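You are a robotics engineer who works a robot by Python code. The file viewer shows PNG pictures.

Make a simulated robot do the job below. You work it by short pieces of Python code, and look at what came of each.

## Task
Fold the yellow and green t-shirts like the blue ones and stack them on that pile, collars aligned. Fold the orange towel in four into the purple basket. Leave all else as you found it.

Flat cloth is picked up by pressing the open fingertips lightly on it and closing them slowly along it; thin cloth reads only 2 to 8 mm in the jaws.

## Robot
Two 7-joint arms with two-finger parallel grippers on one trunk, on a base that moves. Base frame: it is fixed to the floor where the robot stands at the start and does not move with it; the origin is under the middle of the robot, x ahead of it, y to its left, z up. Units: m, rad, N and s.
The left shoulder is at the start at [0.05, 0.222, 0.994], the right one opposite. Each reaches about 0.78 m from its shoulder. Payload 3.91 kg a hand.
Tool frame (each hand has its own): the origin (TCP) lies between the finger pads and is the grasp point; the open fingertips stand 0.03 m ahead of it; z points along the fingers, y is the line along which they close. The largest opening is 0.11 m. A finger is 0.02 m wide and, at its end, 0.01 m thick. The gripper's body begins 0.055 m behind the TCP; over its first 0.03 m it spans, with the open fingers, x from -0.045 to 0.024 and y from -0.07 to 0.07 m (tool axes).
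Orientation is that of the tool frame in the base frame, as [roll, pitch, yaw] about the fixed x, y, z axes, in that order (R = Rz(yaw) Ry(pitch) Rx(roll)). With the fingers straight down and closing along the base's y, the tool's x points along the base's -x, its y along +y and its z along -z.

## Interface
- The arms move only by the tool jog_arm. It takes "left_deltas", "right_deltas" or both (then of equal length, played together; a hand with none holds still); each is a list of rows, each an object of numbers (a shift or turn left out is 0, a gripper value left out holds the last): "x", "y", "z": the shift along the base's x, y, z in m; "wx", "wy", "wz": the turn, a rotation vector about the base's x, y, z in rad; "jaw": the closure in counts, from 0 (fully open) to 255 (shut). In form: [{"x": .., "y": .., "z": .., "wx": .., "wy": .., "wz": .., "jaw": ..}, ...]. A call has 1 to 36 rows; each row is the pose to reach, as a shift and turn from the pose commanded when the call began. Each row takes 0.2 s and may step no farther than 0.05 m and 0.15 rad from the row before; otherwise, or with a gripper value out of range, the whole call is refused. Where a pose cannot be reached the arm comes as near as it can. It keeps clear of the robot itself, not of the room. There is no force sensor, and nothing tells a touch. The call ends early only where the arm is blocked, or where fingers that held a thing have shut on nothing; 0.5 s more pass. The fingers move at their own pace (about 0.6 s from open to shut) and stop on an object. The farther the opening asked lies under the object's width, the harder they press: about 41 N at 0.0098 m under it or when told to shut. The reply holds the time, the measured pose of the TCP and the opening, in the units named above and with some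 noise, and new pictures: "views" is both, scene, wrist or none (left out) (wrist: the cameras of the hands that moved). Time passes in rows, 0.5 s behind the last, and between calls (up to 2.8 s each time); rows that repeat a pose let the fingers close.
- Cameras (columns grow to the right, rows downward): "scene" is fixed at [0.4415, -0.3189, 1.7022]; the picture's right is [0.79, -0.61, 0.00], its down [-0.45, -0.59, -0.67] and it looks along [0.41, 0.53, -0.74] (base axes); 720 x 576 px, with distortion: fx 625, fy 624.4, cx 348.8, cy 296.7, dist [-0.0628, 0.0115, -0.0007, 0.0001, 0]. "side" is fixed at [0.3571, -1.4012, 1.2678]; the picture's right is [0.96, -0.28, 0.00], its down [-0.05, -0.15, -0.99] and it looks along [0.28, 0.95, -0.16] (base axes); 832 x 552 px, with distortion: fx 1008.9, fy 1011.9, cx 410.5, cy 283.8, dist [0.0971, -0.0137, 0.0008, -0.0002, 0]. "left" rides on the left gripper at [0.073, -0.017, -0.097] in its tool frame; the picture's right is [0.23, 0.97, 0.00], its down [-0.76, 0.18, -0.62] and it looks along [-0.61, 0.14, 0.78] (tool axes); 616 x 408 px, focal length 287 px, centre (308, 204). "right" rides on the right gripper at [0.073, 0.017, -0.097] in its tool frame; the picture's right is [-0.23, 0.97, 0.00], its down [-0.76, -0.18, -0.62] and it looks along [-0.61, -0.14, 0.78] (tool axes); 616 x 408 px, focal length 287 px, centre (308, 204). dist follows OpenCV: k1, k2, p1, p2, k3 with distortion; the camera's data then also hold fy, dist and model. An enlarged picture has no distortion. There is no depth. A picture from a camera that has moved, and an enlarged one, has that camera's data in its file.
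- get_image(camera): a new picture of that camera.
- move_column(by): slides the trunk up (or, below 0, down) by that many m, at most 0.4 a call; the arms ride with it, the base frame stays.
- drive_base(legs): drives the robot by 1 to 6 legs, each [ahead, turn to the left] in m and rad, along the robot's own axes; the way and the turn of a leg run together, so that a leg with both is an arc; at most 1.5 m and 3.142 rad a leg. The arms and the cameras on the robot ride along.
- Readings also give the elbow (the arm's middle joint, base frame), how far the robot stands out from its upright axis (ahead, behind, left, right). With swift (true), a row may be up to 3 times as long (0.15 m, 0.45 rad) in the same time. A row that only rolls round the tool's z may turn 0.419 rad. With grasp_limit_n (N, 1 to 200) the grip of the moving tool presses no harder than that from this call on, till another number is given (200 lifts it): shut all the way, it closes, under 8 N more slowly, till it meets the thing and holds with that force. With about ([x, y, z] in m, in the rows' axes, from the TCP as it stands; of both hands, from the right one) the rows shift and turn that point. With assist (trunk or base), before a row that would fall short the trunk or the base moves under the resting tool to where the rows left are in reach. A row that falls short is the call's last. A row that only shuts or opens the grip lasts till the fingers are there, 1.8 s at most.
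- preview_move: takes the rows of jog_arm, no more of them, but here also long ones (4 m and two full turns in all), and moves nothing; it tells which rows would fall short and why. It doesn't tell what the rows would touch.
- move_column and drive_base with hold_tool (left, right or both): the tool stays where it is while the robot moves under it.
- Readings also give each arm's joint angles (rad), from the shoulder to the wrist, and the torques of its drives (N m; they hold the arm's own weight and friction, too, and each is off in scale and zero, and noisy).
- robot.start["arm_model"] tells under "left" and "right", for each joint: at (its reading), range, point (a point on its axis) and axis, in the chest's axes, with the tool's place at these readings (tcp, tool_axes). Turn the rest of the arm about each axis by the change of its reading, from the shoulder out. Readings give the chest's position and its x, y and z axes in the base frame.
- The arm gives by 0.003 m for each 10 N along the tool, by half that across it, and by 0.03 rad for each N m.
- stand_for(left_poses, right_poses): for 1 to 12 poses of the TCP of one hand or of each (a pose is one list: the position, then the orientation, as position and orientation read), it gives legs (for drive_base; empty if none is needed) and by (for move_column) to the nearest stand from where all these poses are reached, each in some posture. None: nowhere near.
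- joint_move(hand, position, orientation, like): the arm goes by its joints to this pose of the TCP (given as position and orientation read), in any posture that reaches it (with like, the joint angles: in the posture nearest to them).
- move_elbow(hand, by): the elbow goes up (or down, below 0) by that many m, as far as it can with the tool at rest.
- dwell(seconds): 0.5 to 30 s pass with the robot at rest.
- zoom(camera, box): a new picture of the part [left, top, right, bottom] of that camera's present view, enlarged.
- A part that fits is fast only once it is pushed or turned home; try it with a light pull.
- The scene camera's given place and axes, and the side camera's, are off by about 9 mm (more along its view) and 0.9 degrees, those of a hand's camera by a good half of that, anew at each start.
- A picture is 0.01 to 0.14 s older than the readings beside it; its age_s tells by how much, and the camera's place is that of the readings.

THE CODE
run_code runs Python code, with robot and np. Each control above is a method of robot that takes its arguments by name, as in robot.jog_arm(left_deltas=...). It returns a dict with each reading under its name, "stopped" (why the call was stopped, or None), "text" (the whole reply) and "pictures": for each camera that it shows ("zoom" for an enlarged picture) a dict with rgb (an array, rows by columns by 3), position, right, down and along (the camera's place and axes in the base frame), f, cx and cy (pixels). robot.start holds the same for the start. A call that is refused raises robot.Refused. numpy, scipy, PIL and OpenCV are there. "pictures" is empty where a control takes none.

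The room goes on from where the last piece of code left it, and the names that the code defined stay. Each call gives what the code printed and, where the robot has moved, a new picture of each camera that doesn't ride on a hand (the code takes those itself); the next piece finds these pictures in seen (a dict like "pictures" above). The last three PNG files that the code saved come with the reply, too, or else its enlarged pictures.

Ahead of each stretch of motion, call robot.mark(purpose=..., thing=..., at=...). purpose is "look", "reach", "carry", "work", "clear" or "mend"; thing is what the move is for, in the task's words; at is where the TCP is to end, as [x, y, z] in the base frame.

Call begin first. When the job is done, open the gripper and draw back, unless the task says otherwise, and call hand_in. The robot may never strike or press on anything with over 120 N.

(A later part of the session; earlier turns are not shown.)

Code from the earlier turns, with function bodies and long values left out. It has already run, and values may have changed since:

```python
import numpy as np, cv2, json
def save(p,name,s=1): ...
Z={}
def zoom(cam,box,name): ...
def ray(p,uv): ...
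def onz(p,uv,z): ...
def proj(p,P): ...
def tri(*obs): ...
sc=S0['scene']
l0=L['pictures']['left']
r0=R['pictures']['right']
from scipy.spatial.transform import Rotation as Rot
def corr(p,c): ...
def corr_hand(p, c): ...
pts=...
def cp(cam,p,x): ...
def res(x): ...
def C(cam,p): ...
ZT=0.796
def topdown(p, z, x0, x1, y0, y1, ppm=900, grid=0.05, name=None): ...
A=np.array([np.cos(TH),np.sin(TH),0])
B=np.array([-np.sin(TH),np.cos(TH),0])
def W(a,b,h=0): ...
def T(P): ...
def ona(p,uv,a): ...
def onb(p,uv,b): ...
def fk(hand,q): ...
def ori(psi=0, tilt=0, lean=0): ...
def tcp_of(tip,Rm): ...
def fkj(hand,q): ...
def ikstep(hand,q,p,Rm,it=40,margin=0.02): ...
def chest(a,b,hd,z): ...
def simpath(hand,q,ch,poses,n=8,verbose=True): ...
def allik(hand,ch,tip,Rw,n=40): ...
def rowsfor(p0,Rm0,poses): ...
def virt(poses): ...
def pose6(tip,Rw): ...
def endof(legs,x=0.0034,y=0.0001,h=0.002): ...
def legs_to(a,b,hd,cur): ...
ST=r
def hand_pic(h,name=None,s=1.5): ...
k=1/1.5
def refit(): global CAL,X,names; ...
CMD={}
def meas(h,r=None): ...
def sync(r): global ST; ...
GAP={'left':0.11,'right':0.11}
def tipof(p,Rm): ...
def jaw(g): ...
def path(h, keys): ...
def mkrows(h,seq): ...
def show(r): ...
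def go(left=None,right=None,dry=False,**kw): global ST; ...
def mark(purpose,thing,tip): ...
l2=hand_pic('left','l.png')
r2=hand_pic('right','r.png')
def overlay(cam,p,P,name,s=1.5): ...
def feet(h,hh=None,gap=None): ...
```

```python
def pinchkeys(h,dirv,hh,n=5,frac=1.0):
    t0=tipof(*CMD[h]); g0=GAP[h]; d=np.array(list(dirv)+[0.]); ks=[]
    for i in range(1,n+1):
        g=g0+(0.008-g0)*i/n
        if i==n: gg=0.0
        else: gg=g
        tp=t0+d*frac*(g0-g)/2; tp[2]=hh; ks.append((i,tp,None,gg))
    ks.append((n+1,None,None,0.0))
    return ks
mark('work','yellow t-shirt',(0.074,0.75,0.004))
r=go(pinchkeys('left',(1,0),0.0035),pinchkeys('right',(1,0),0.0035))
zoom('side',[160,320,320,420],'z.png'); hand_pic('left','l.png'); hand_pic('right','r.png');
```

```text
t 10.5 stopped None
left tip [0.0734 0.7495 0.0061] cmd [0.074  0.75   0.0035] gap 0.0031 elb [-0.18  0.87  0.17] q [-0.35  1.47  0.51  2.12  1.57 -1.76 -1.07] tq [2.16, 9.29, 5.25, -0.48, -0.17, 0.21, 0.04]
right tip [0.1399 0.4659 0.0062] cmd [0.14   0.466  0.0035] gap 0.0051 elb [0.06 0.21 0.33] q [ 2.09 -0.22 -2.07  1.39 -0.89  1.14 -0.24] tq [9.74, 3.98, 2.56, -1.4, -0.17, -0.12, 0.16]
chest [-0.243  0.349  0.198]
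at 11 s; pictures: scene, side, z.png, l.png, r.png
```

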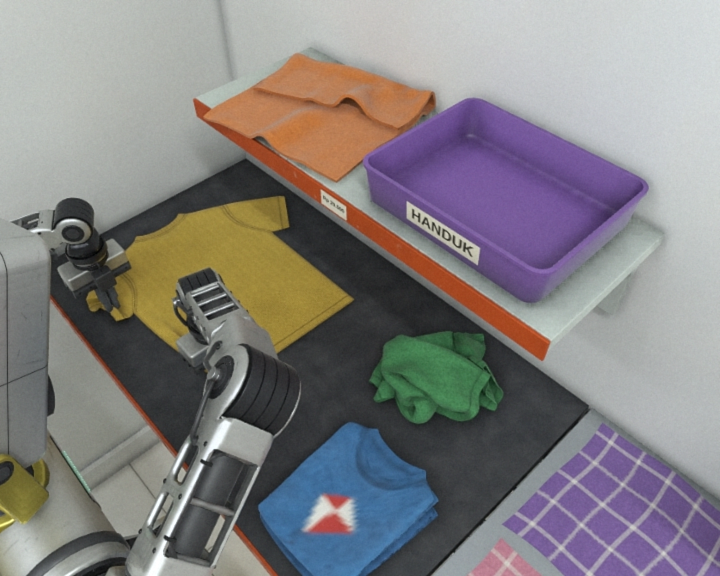

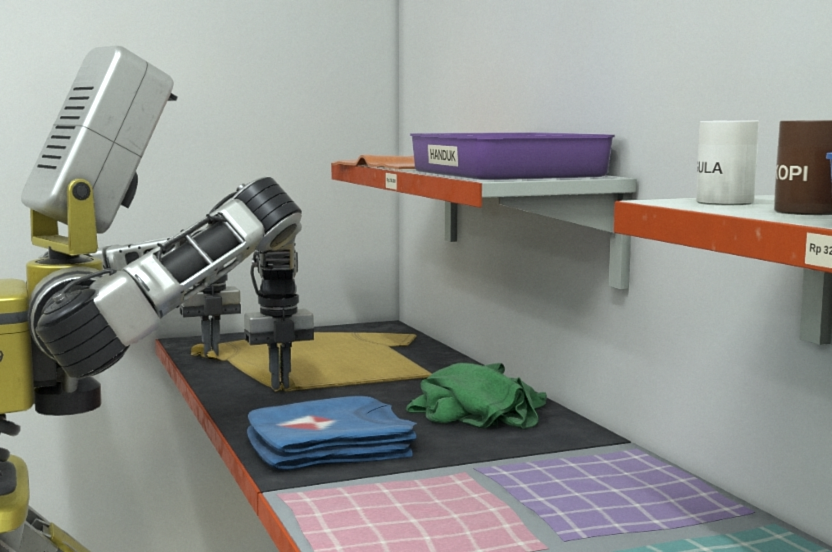

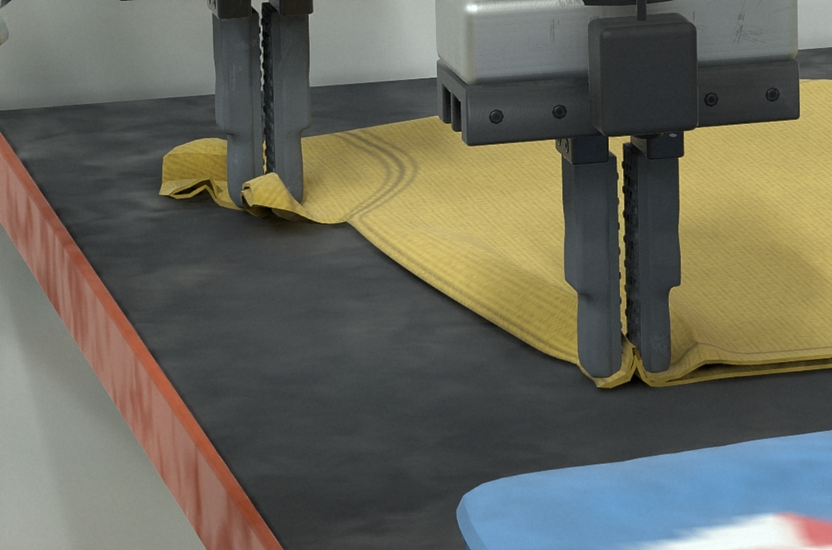

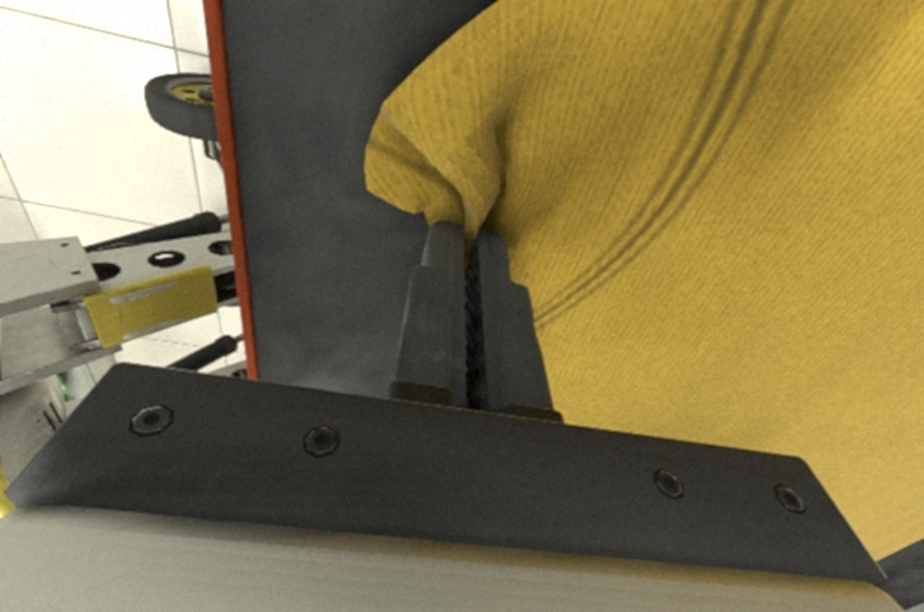

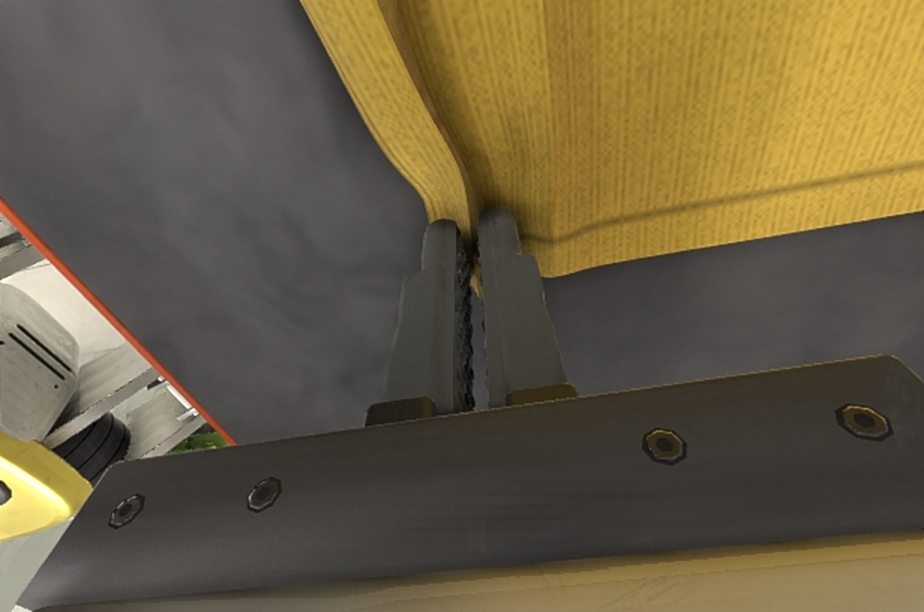

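```python
def td(name='td.png',h=0.006,a0=-0.05,a1=0.58,b0=0.0,b1=0.97,ppm=1000,p=None,cam='scene',grid=0.05):
    p=C(cam,p if p is not None else robot.get_image(camera=cam)['pictures'][cam])
    H=int((a1-a0)*ppm);Wd=int((b1-b0)*ppm)
    aa=a1-(np.arange(H)+.5)/ppm; bb=b1-(np.arange(Wd)+.5)/ppm
    AA,BB=np.meshgrid(aa,bb,indexing='ij')
    P=W(0,0,h)+AA.reshape(-1,1)*A+BB.reshape(-1,1)*B
    uv=proj(p,P).astype(np.float32).reshape(H,Wd,2)
    im=cv2.remap(np.ascontiguousarray(p['rgb']),uv[...,0],uv[...,1],cv2.INTER_CUBIC)
    ov=im.copy(); ga=np.arange(np.ceil(a0/grid-1e-6)*grid,a1,grid); gb=np.arange(np.ceil(b0/grid-1e-6)*grid,b1,grid)
    for g in ga: cv2.line(ov,(0,int((a1-g)*ppm)),(Wd,int((a1-g)*ppm)),(255,255,255),1)
    for g in gb: cv2.line(ov,(int((b1-g)*ppm),0),(int((b1-g)*ppm),H),(255,255,255),1)
    im=cv2.addWeighted(ov,.22,im,.78,0)
    for g in ga: cv2.putText(im,'%.2f'%g,(2,int((a1-g)*ppm)+4),0,.4,(255,60,60),1,cv2.LINE_AA)
    for g in gb: cv2.putText(im,'%.2f'%g,(int((b1-g)*ppm)-14,H-4),0,.4,(255,60,60),1,cv2.LINE_AA)
    save(im,name); return im
def at(cam,p,uv,h=0.006): return T(onz(C(cam,p),uv,ZT+h)).round(3)
print(at('scene',seen['scene'],(353.5,300)),at('scene',sc,(357,296)))
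mark('work','yellow t-shirt',(0.275,0.75,0.02))
kl=[(2,(0.09,0.75,0.04)),(5,(0.165,0.75,0.085)),(8,(0.245,0.75,0.055)),(10,(0.276,0.75,0.022))]
kr=[(2,(0.143,0.466,0.025)),(5,(0.17,0.466,0.045)),(8,(0.205,0.466,0.035)),(10,(0.218,0.466,0.02))]
r=go(kl,kr)
zoom('side',[180,300,380,420],'z.png'); hand_pic('left','l.png'); hand_pic('right','r.png');
```

```text
[0.422 0.443 0.006] [0.434 0.446 0.006]
t 13.1 stopped None
left tip [0.2763 0.7492 0.0221] cmd [0.276 0.75  0.022] gap 0.0031 elb [-0.    0.78  0.3 ] q [-1.    2.33  0.69  1.22  2.1  -1.34 -1.41] tq [8.67, 4.38, 6.0, -3.03, -0.06, 0.06, 0.05]
right tip [0.2181 0.4655 0.0199] cmd [0.218 0.466 0.02 ] gap 0.0051 elb [0.07 0.22 0.3 ] q [ 1.97 -0.27 -2.07  0.99 -0.9   1.33 -0.49] tq [13.39, 3.76, 3.26, -1.72, -0.02, -0.17, 0.26]
chest [-0.242  0.349  0.197]
at 13 s; pictures: scene, side, z.png, l.png, r.png
```

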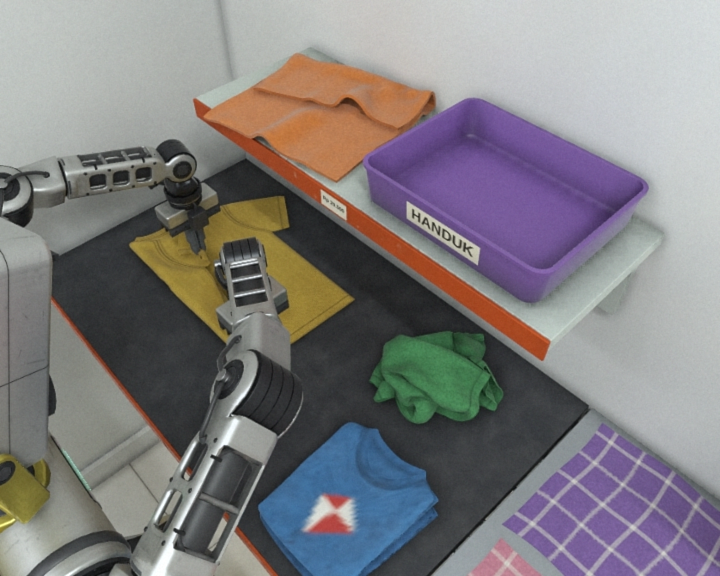

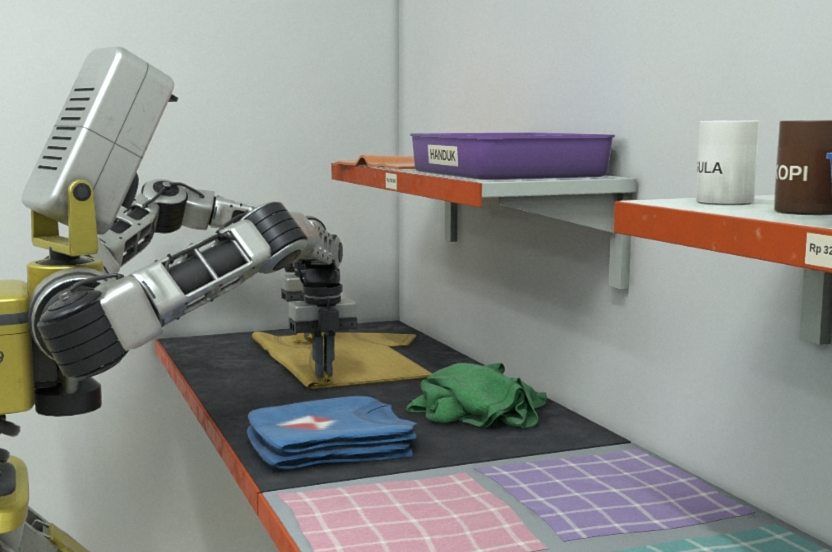

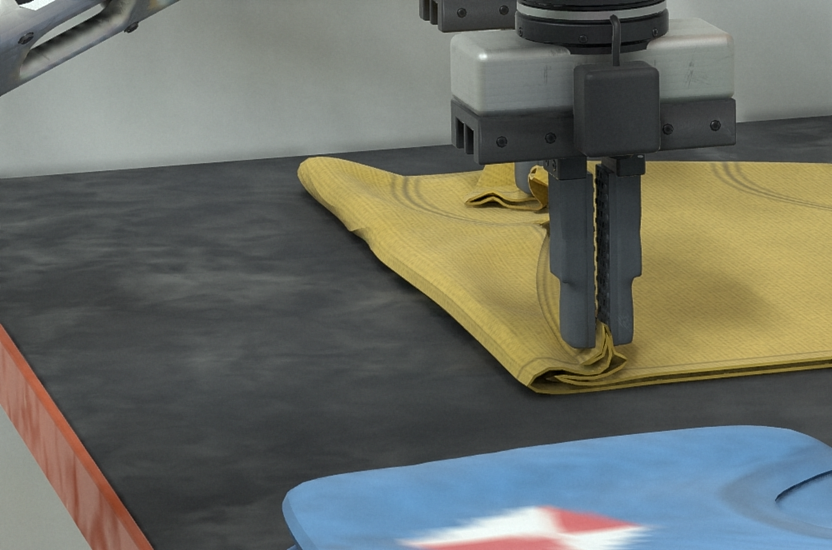

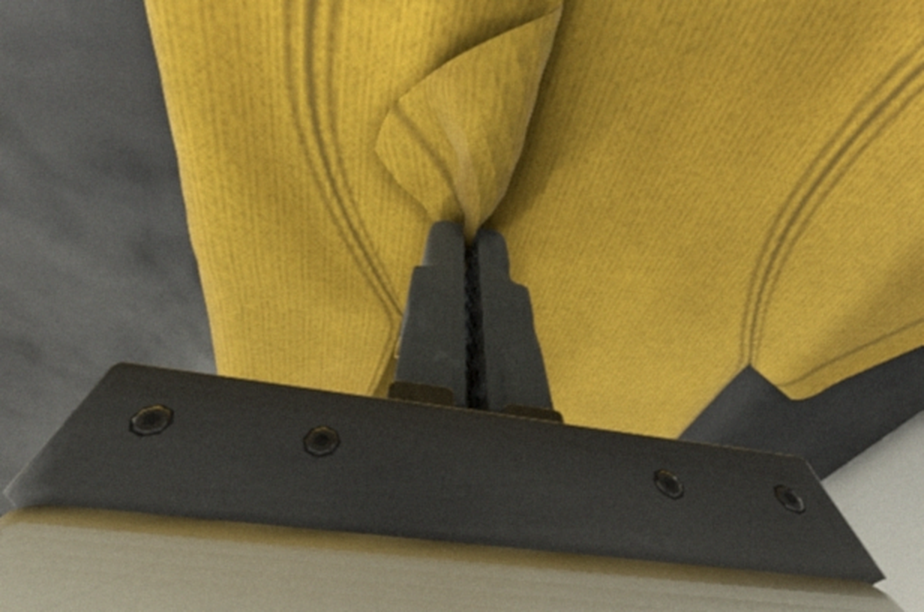

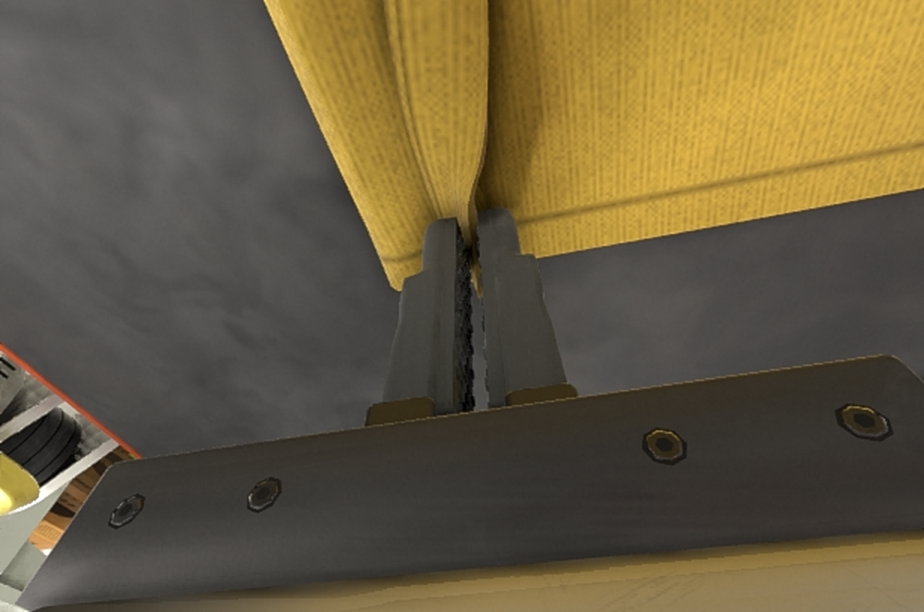

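```python
pl=hand_pic('left'); pr=hand_pic('right')
print(at('right',pr,(394*k,289*k),0.01),at('right',pr,(265*k,0),0.01),at('left',pl,(215*k,370*k),0.01),at('left',pl,(146*k,0),0.01),'far pit',at('left',pl,(750*k,366*k)))
td(b0=0.35,ppm=1300);
```

```text
[0.183 0.443 0.01 ] [0.18  0.538 0.01 ] [0.178 0.652 0.01 ] [0.179 0.798 0.01 ] far pit [0.426 0.708 0.006]
at 13 s; pictures: td.png
```

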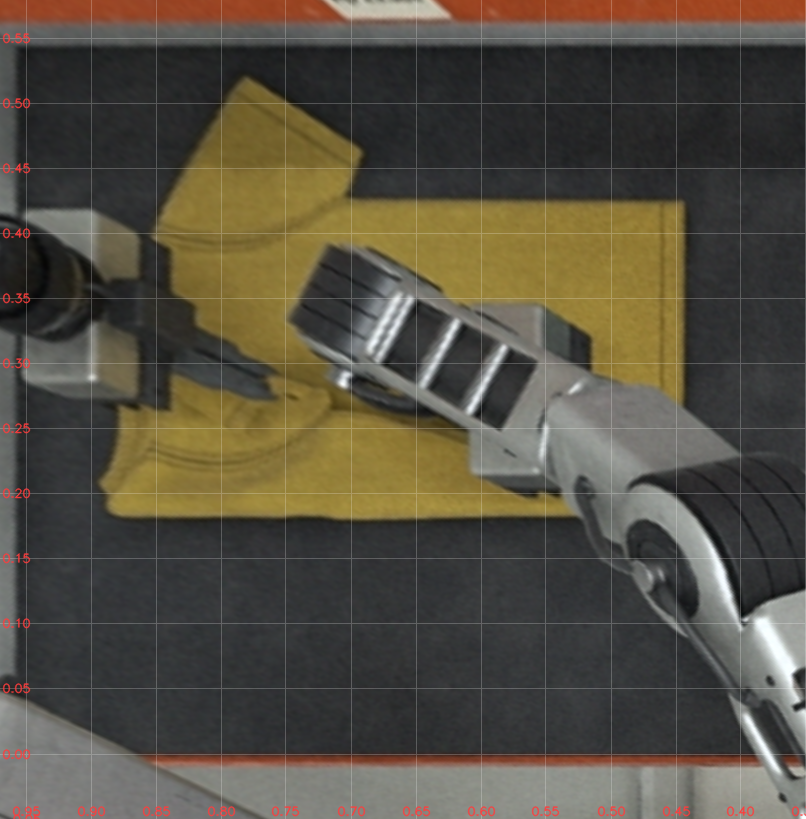

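```python
mark('clear','yellow t-shirt',(0.32,0.755,0.06))
kl=[(2,(0.259,0.75,0.020),None,0.0),(3,(0.262,0.75,0.018),None,0.02),(4,(0.276,0.752,0.017),None,0.04),(7,(0.325,0.757,0.02),None,0.04),(9,(0.335,0.757,0.06))]
kr=[(2,(0.202,0.466,0.020),None,0.0),(3,(0.206,0.466,0.018),None,0.02),(4,(0.218,0.466,0.017),None,0.036),(7,(0.258,0.466,0.02),None,0.036),(9,(0.265,0.466,0.06))]
go(kl,kr,dry=True)
```

```text
left rows 9 max step 0.027 rot 0.000
right rows 9 max step 0.026 rot 0.000
every row is in reach
at 13 s; pictures: scene, side
```

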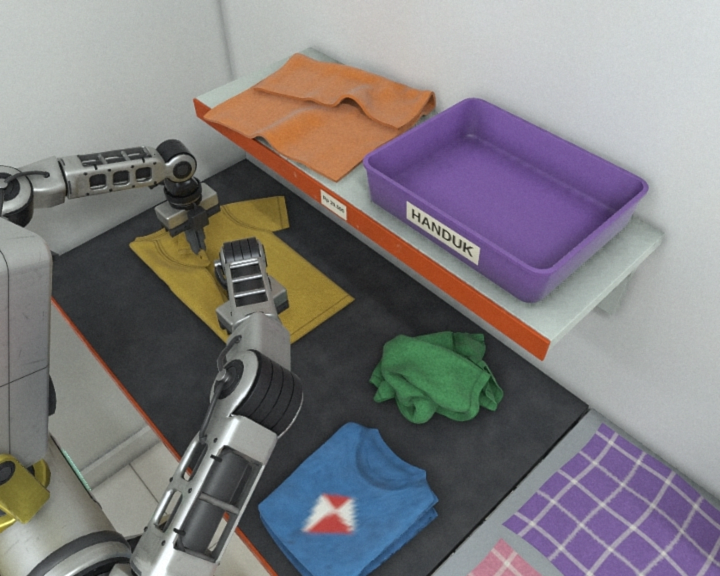

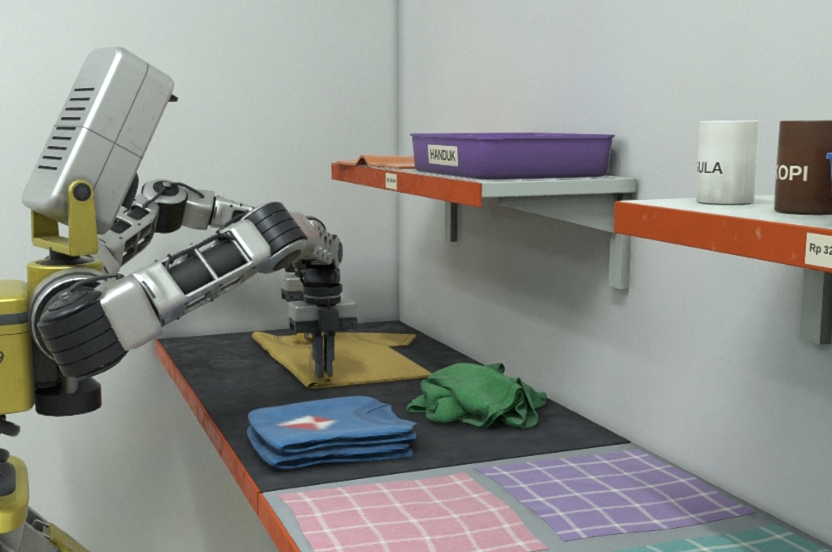

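```python
r=go(kl[:3],kr[:3])
zoom('side',[180,300,380,420],'z.png'); hand_pic('left','l.png'); hand_pic('right','r.png');
```

```text
t 14.5 stopped None
left tip [0.2765 0.7514 0.017 ] cmd [0.276 0.752 0.017] gap 0.0401 elb [-0.    0.78  0.3 ] q [-1.    2.33  0.69  1.21  2.09 -1.32 -1.41] tq [7.95, 5.29, 6.63, -3.45, 0.11, -0.01, 0.0]
right tip [0.2177 0.4652 0.017 ] cmd [0.218 0.466 0.017] gap 0.0354 elb [0.07 0.22 0.3 ] q [ 1.96 -0.27 -2.07  1.   -0.9   1.32 -0.48] tq [13.24, 3.64, 3.07, -1.87, -0.06, -0.16, 0.24]
chest [-0.243  0.349  0.197]
at 15 s; pictures: scene, side, z.png, l.png, r.png
```

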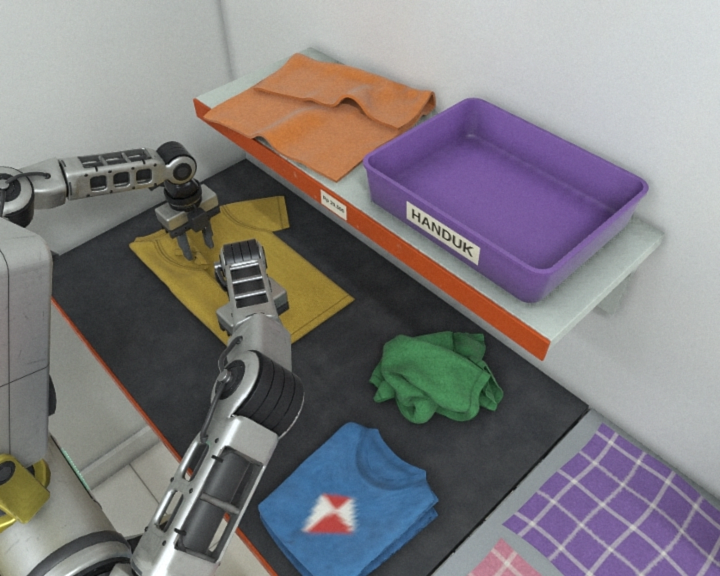

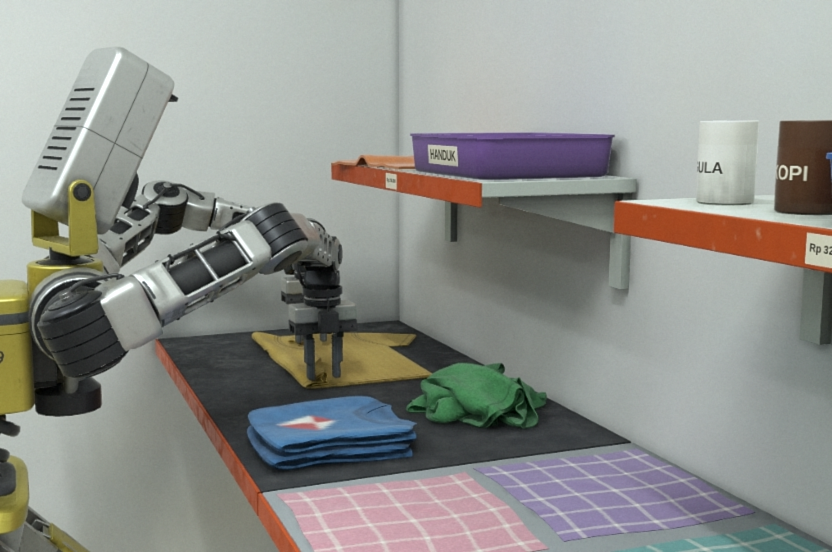

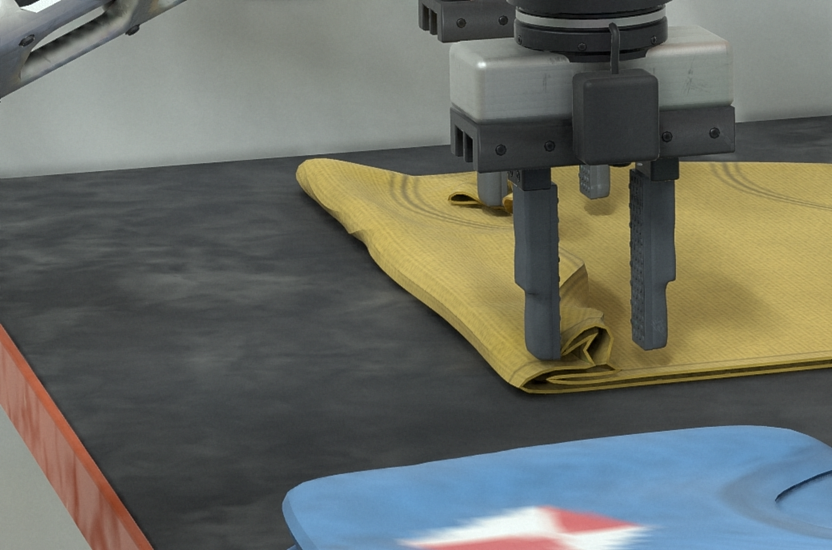

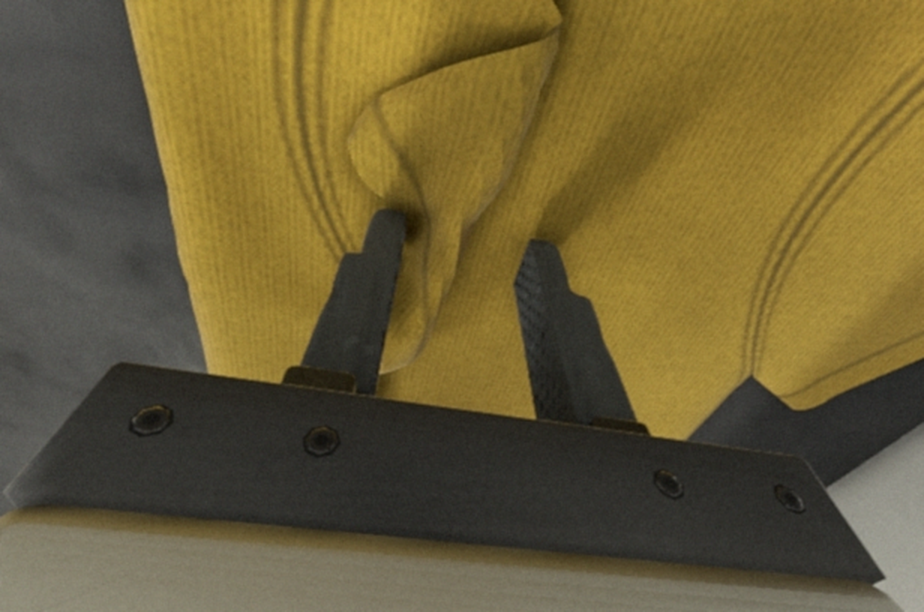

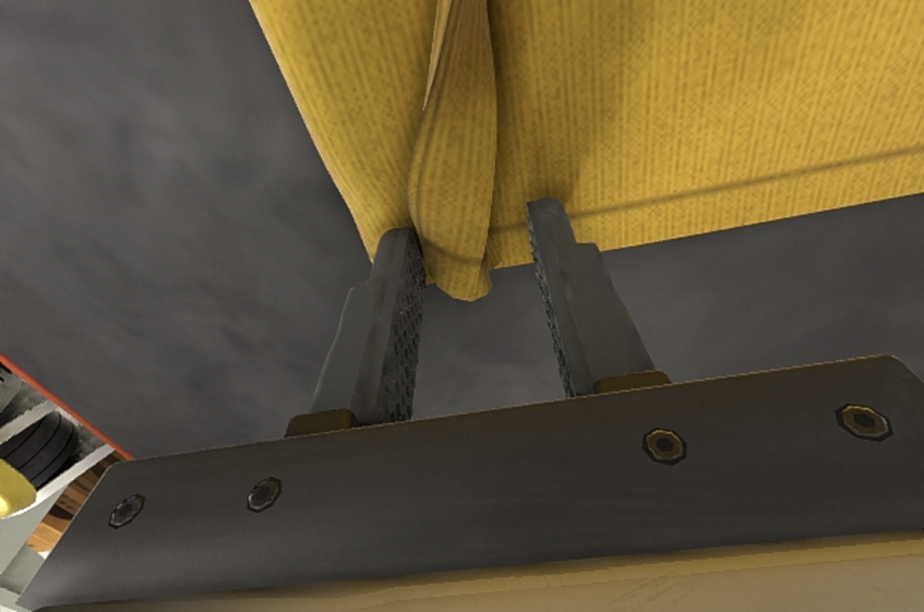

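```python
kl=[(2,(0.295,0.757,0.0155)),(5,(0.345,0.765,0.0145)),(6,(0.355,0.765,0.02)),(8,(0.355,0.765,0.06))]
kr=[(2,(0.232,0.467,0.016)),(5,(0.268,0.468,0.016)),(6,(0.275,0.468,0.022)),(8,(0.275,0.468,0.06))]
pv=robot.preview_move(left_deltas=mkrows('left',path('left',kl)),right_deltas=mkrows('right',path('right',kr))); print(pv['text'])
if 'every row is in reach' in pv['text']:
    r=go(kl,kr)
    zoom('side',[180,300,380,420],'z.png'); hand_pic('left','l.png'); hand_pic('right','r.png');
```

```text
left hand would fall short: row 5, 6, 7, 8 (row 5: joint 1, 2 at its end (1 is at the shoulder); short by 0.015 m and 0.0 rad; another posture of the arm reaches the last pose; with assist the robot looks for a place from which the rows are in reach)
right hand would fall short: row 8 (row 8: joint 2 at its end (1 is at the shoulder); short by 0.012 m and 0.0 rad; the last pose is in reach with the trunk moved by 0.05 m; with assist the robot looks for a place from which the rows are in reach)
at 15 s; pictures: scene, side
```

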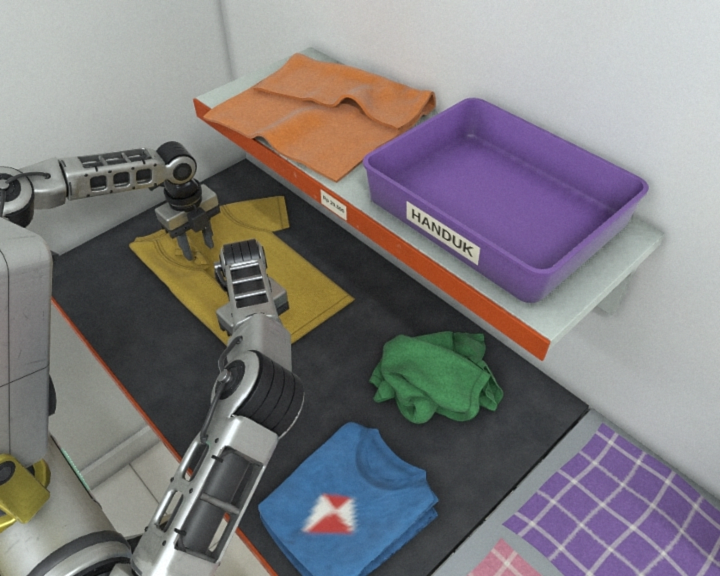

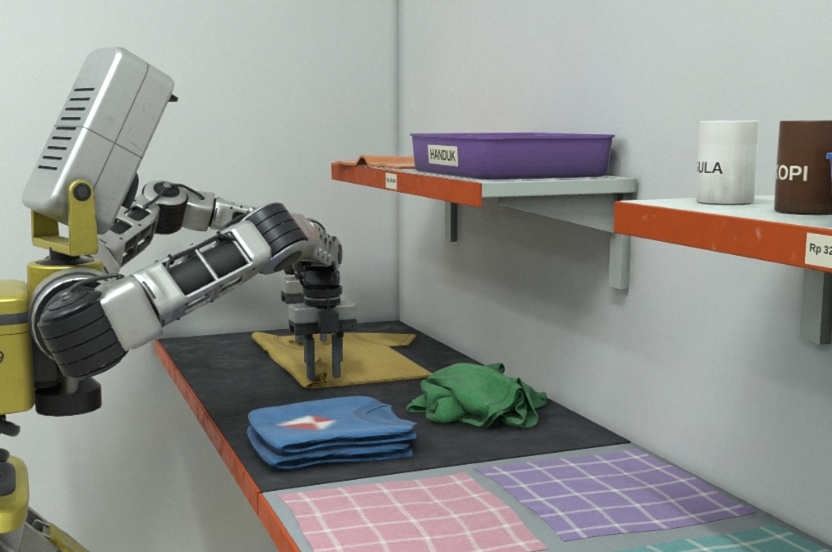

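```python
def tl(Rw,fa=0,fb=0):
    # lean so that the fingers point toward +a by fa degrees and toward +b by fb degrees
    return Rot.from_rotvec(np.radians(-fa*B+fb*A)).as_matrix()@Rw
def lift(g,deg): return (g/2+0.008)*np.sin(np.radians(deg))
o=ori(-90)
kl=[(2,(0.295,0.757,0.0155+lift(.04,5)),tl(o,5)),(5,(0.345,0.765,0.0145+lift(.04,14)),tl(o,14)),(6,(0.355,0.765,0.028),tl(o,16)),(8,(0.36,0.765,0.065),tl(o,18))]
kr=[(2,(0.232,0.467,0.016+lift(.036,3)),tl(o,3)),(5,(0.268,0.468,0.016+lift(.036,9)),tl(o,9)),(6,(0.275,0.468,0.027),tl(o,10)),(8,(0.28,0.468,0.065),tl(o,12))]
def ok(kl=None,kr=None):
    seqs={h:path(h,k_) for h,k_ in(('left',kl),('right',kr)) if k_}
    n=max(len(s) for s in seqs.values())
    for s in seqs.values(): s+= [s[-1]]*(n-len(s))
    good=True
    for h,s in seqs.items():
        P=np.array([CMD[h][0]]+[x[0] for x in s]); Rs=[CMD[h][1]]+[x[1] for x in s]
        ms=np.linalg.norm(np.diff(P,axis=0),axis=1).max(); mr=max(Rot.from_matrix(Rs[i+1]@Rs[i].T).magnitude() for i in range(n))
        if ms>0.0495 or mr>0.149: print(h,'step %.3f rot %.3f'%(ms,mr)); good=False
    t=robot.preview_move(**{h+'_deltas':mkrows(h,s) for h,s in seqs.items()})['text']
    if t.strip()!='every row is in reach': print(t); good=False
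    return good
if ok(kl,kr):
    r=go(kl,kr)
    zoom('side',[180,300,380,420],'z.png'); hand_pic('left','l.png'); hand_pic('right','r.png');
```

```text
t 16.7 stopped None
left tip [0.3607 0.7647 0.0654] cmd [0.36  0.765 0.065] gap 0.0401 elb [0.01 0.77 0.3 ] q [-1.03  2.37  0.78  1.04  2.07 -1.14 -1.49] tq [8.53, 5.25, 6.48, -3.79, 0.12, 0.18, 0.01]
right tip [0.28   0.4671 0.0649] cmd [0.28  0.468 0.065] gap 0.0354 elb [0.07 0.23 0.3 ] q [ 1.97 -0.3  -1.99  0.84 -1.11  1.35 -0.53] tq [14.31, 4.33, 2.81, -1.54, -0.04, -0.15, 0.23]
chest [-0.242  0.349  0.198]
at 17 s; pictures: scene, side, z.png, l.png, r.png
```

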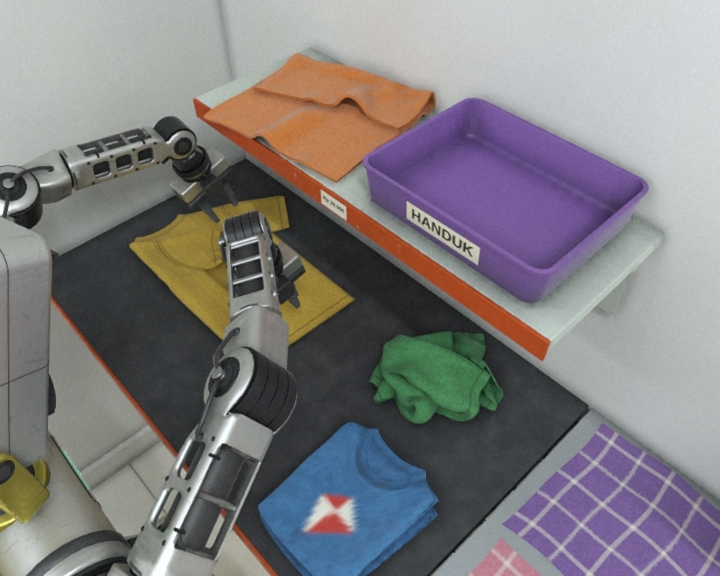

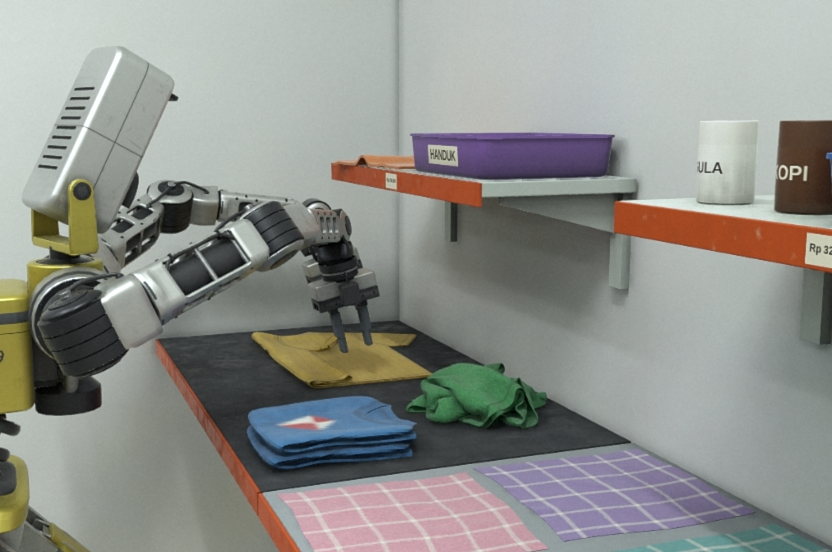

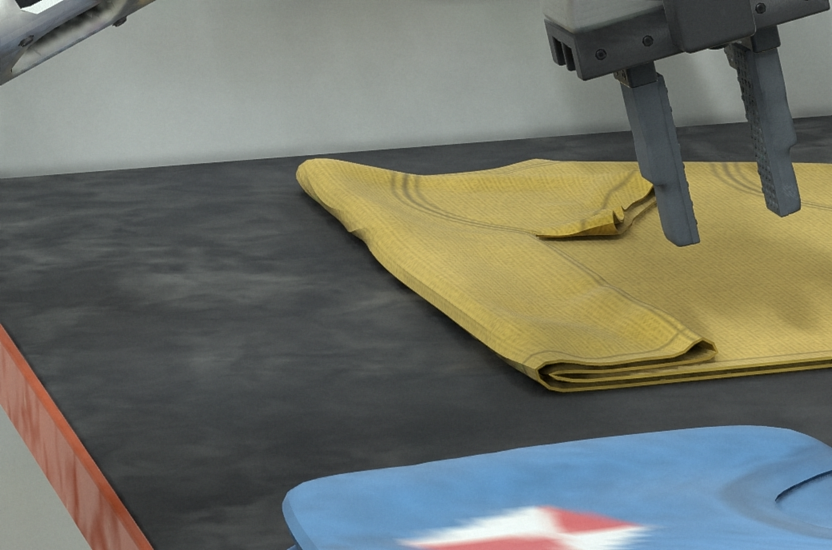

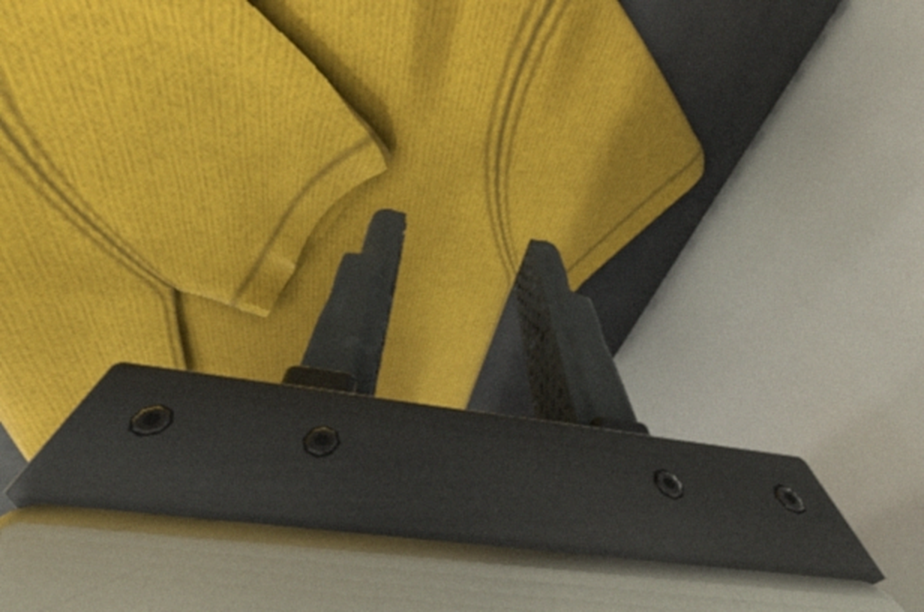

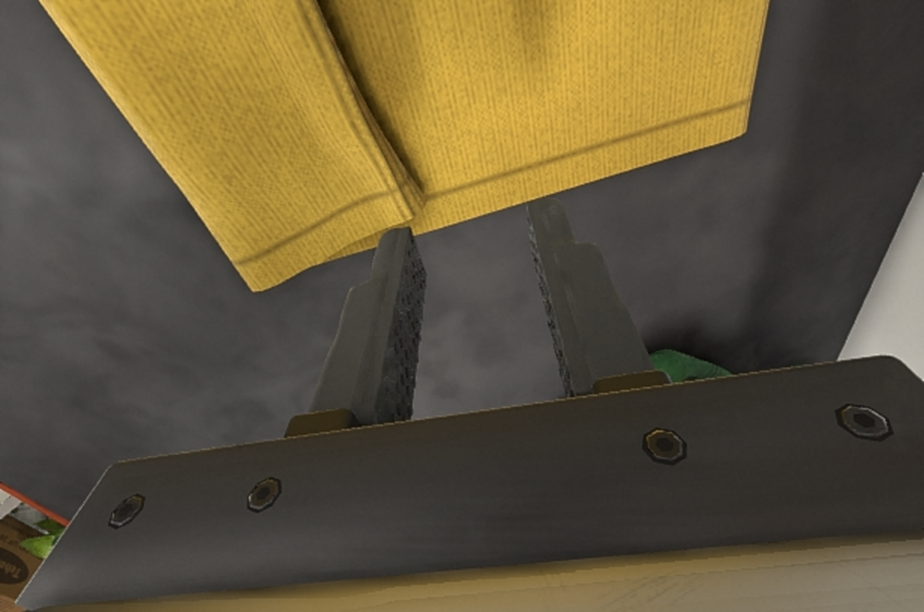

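```python
pl=hand_pic('left'); pr=hand_pic('right')
for n,uv in dict(foldhem=(255,291),fold2=(170,175),fold3=(42,0),flapcorner=(413,219),hemF=(746,134),sideF=(769,0)).items(): print(n,at('right',pr,(uv[0]*k,uv[1]*k),0.007))
for n,uv in dict(cufftip=(388,166),cufflow=(268,316),cuffF1=(704,168),cuffF2=(578,289),fold=(0,418)).items(): print(n,at('left',pl,(uv[0]*k,uv[1]*k),0.008))
print('wheel',at('left',l2,(225*k,100*k),-0.70),at('left',l2,(290*k,105*k),-0.70))
print('crate',at('right',r2,(215*k,440*k),-0.796),at('right',r2,(215*k,440*k),-0.55),'box',at('right',pr,(20*k,540*k),-0.796),at('right',pr,(20*k,540*k),-0.55))
print('floor seen',[at('right',r0,(u*k,v*k),-0.796) for u,v in[(0,345),(350,243),(900,85)]],[at('left',l0,(u*k,v*k),-0.796) for u,v in[(0,180),(590,248)]])
td(b0=0.35,ppm=1300);
```

```text
foldhem [0.181 0.44  0.007]
fold2 [0.179 0.498 0.007]
fold3 [0.176 0.555 0.007]
flapcorner [0.262 0.451 0.007]
hemF [0.425 0.442 0.007]
sideF [0.425 0.496 0.007]
cufftip [0.345 0.768 0.008]
cufflow [0.295 0.686 0.008]
cuffF1 [0.515 0.783 0.008]
cuffF2 [0.471 0.701 0.008]
fold [0.176 0.627 0.008]
wheel [-0.344  0.533 -0.7  ] [-0.227  0.551 -0.7  ]
crate [-1.09  -0.627 -0.796] [-0.772 -0.326 -0.55 ] box [-1.345 -0.607 -0.796] [-0.943 -0.322 -0.55 ]
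floor seen [array([ 0.355, -1.814, -0.796]), array([ 0.357, -0.367, -0.796]), array([ 0.366,  1.113, -0.796])] [array([ 0.433, -0.694, -0.796]), array([ 0.412,  0.937, -0.796])]
at 17 s; pictures: td.png
```

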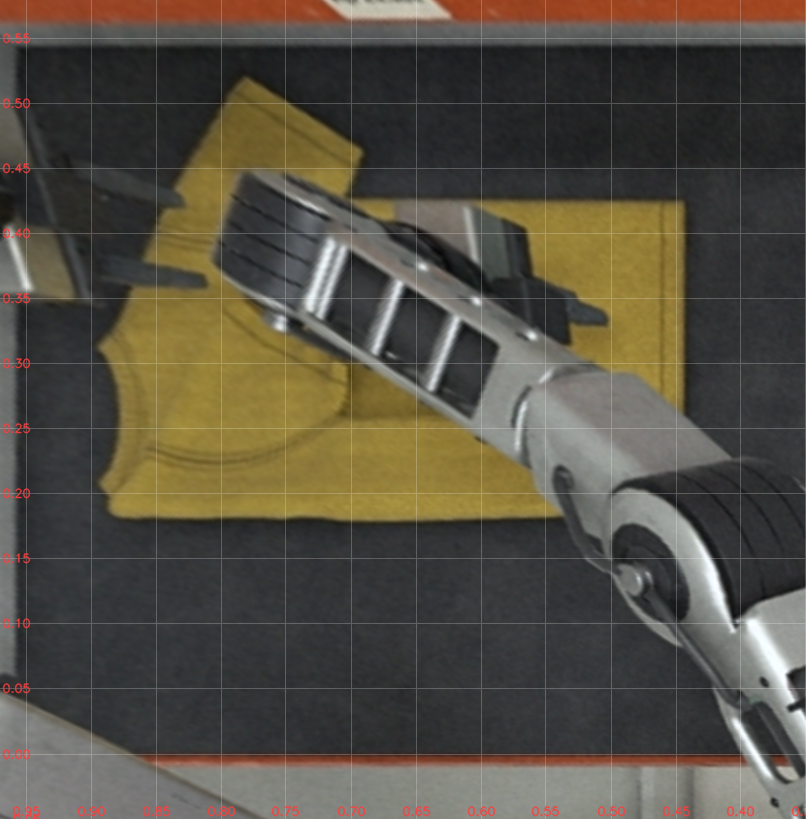

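```python
def shifted(keys,da=0,db=0): return [(kk[0],None if kk[1] is None else np.array(kk[1])-np.array([da,db,0]))+tuple(kk[2:]) for kk in keys]
oL=ori(-119.6,-20); oR=tl(ori(-90),0,15)
print(T(W(0,0)+oL[:,2]).round(2),T(W(0,0)+oL[:,1]).round(2))
kl=[(5,(0.471,0.757,0.03),oL,0.04),(7,(0.471,0.757,0.006)),(9,(0.457,0.765,0.006)),(14,(0.36,0.765,0.075),ori(-90,-8)),(19,(0.25,0.765,0.022),ori(-62,0))]
kr=[(5,(0.402,0.464,0.03),oR,0.036),(7,(0.402,0.464,0.005)),(9,(0.388,0.464,0.005)),(14,(0.36,0.464,0.045)),(19,(0.32,0.464,0.022))]
print(ok(shifted(kl,0.12),shifted(kr,0.12)))
```

```text
[ 0.17  0.3  -0.94] [ 0.87 -0.49  0.  ]
True
at 17 s; pictures: scene, side
```

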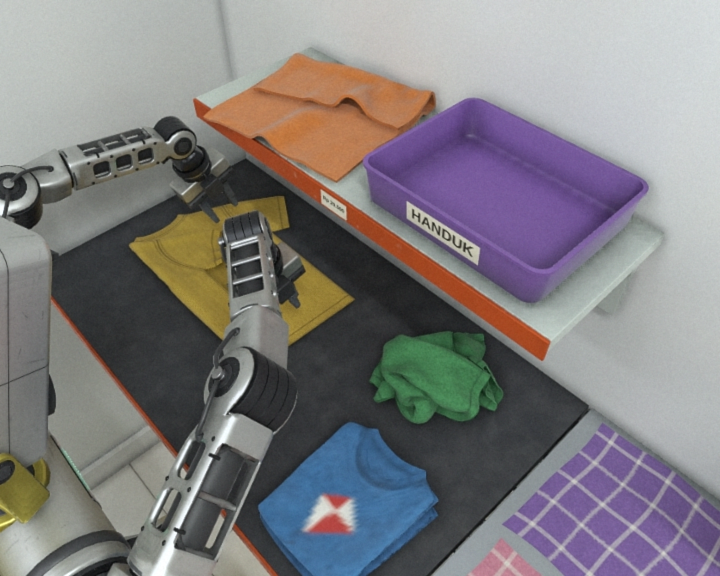

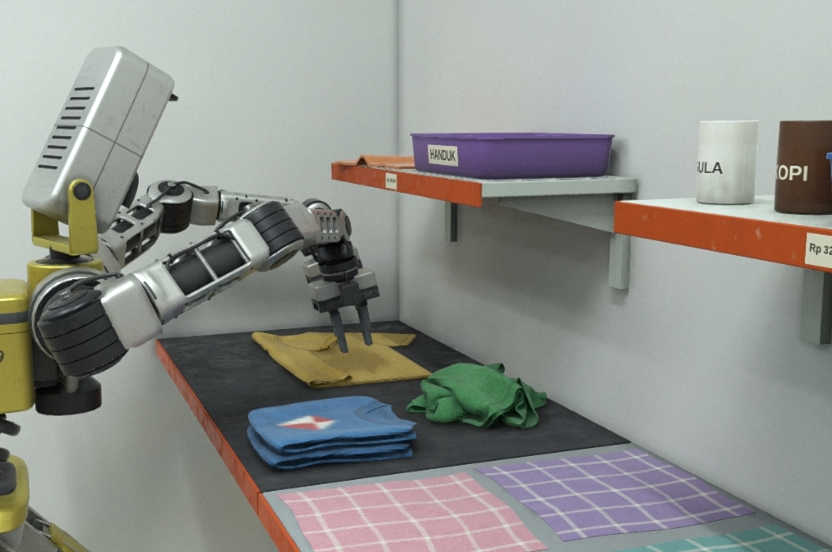

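```python
mark('reach','yellow t-shirt',(0.471,0.757,0.005))
r=robot.drive_base(legs=[[0.118,0.0]]); sync(r); show(r)
kl=[(5,(0.471,0.757,0.028),oL,0.04)]; kr=[(5,(0.402,0.464,0.028),oR,0.036)]
if not r['stopped'] and ok(kl,kr):
    r=go(kl,kr)
    pl=hand_pic('left'); pr=hand_pic('right')
    overlay('left',pl,feet('left',0.006),'l.png'); overlay('right',pr,feet('right',0.006),'r.png')
```

```text
t 18.1 stopped None
left tip [0.479  0.7656 0.0648] cmd [0.479  0.7656 0.0648] gap 0.0401 elb [0.12 0.77 0.3 ] q [-1.03  2.36  0.78  1.04  2.07 -1.13 -1.48] tq [8.91, 4.11, 6.11, -3.44, -0.04, 0.31, 0.06]
right tip [0.3992 0.4686 0.065 ] cmd [0.3992 0.4686 0.065 ] gap 0.0354 elb [0.19 0.23 0.3 ] q [ 1.97 -0.3  -1.99  0.83 -1.11  1.35 -0.53] tq [13.89, 3.87, 3.27, -2.47, -0.05, -0.1, 0.17]
chest [-0.123  0.349  0.198]
t 19.7 stopped None
left tip [0.4714 0.7573 0.0281] cmd [0.471 0.757 0.028] gap 0.0401 elb [0.16 0.73 0.3 ] q [-1.08  2.53  0.68  1.09  1.86 -1.2  -1.77] tq [9.71, 2.51, 5.19, -3.78, -0.29, 0.14, 0.06]
right tip [0.4026 0.4639 0.0284] cmd [0.402 0.464 0.028] gap 0.0354 elb [0.21 0.19 0.26] q [ 1.8  -0.15 -1.88  0.82 -1.    1.28 -0.69] tq [15.8, 2.41, 3.48, -0.64, 0.18, -0.27, 0.3]
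chest [-0.123  0.349  0.198]
at 20 s; pictures: scene, side, l.png, r.png
```

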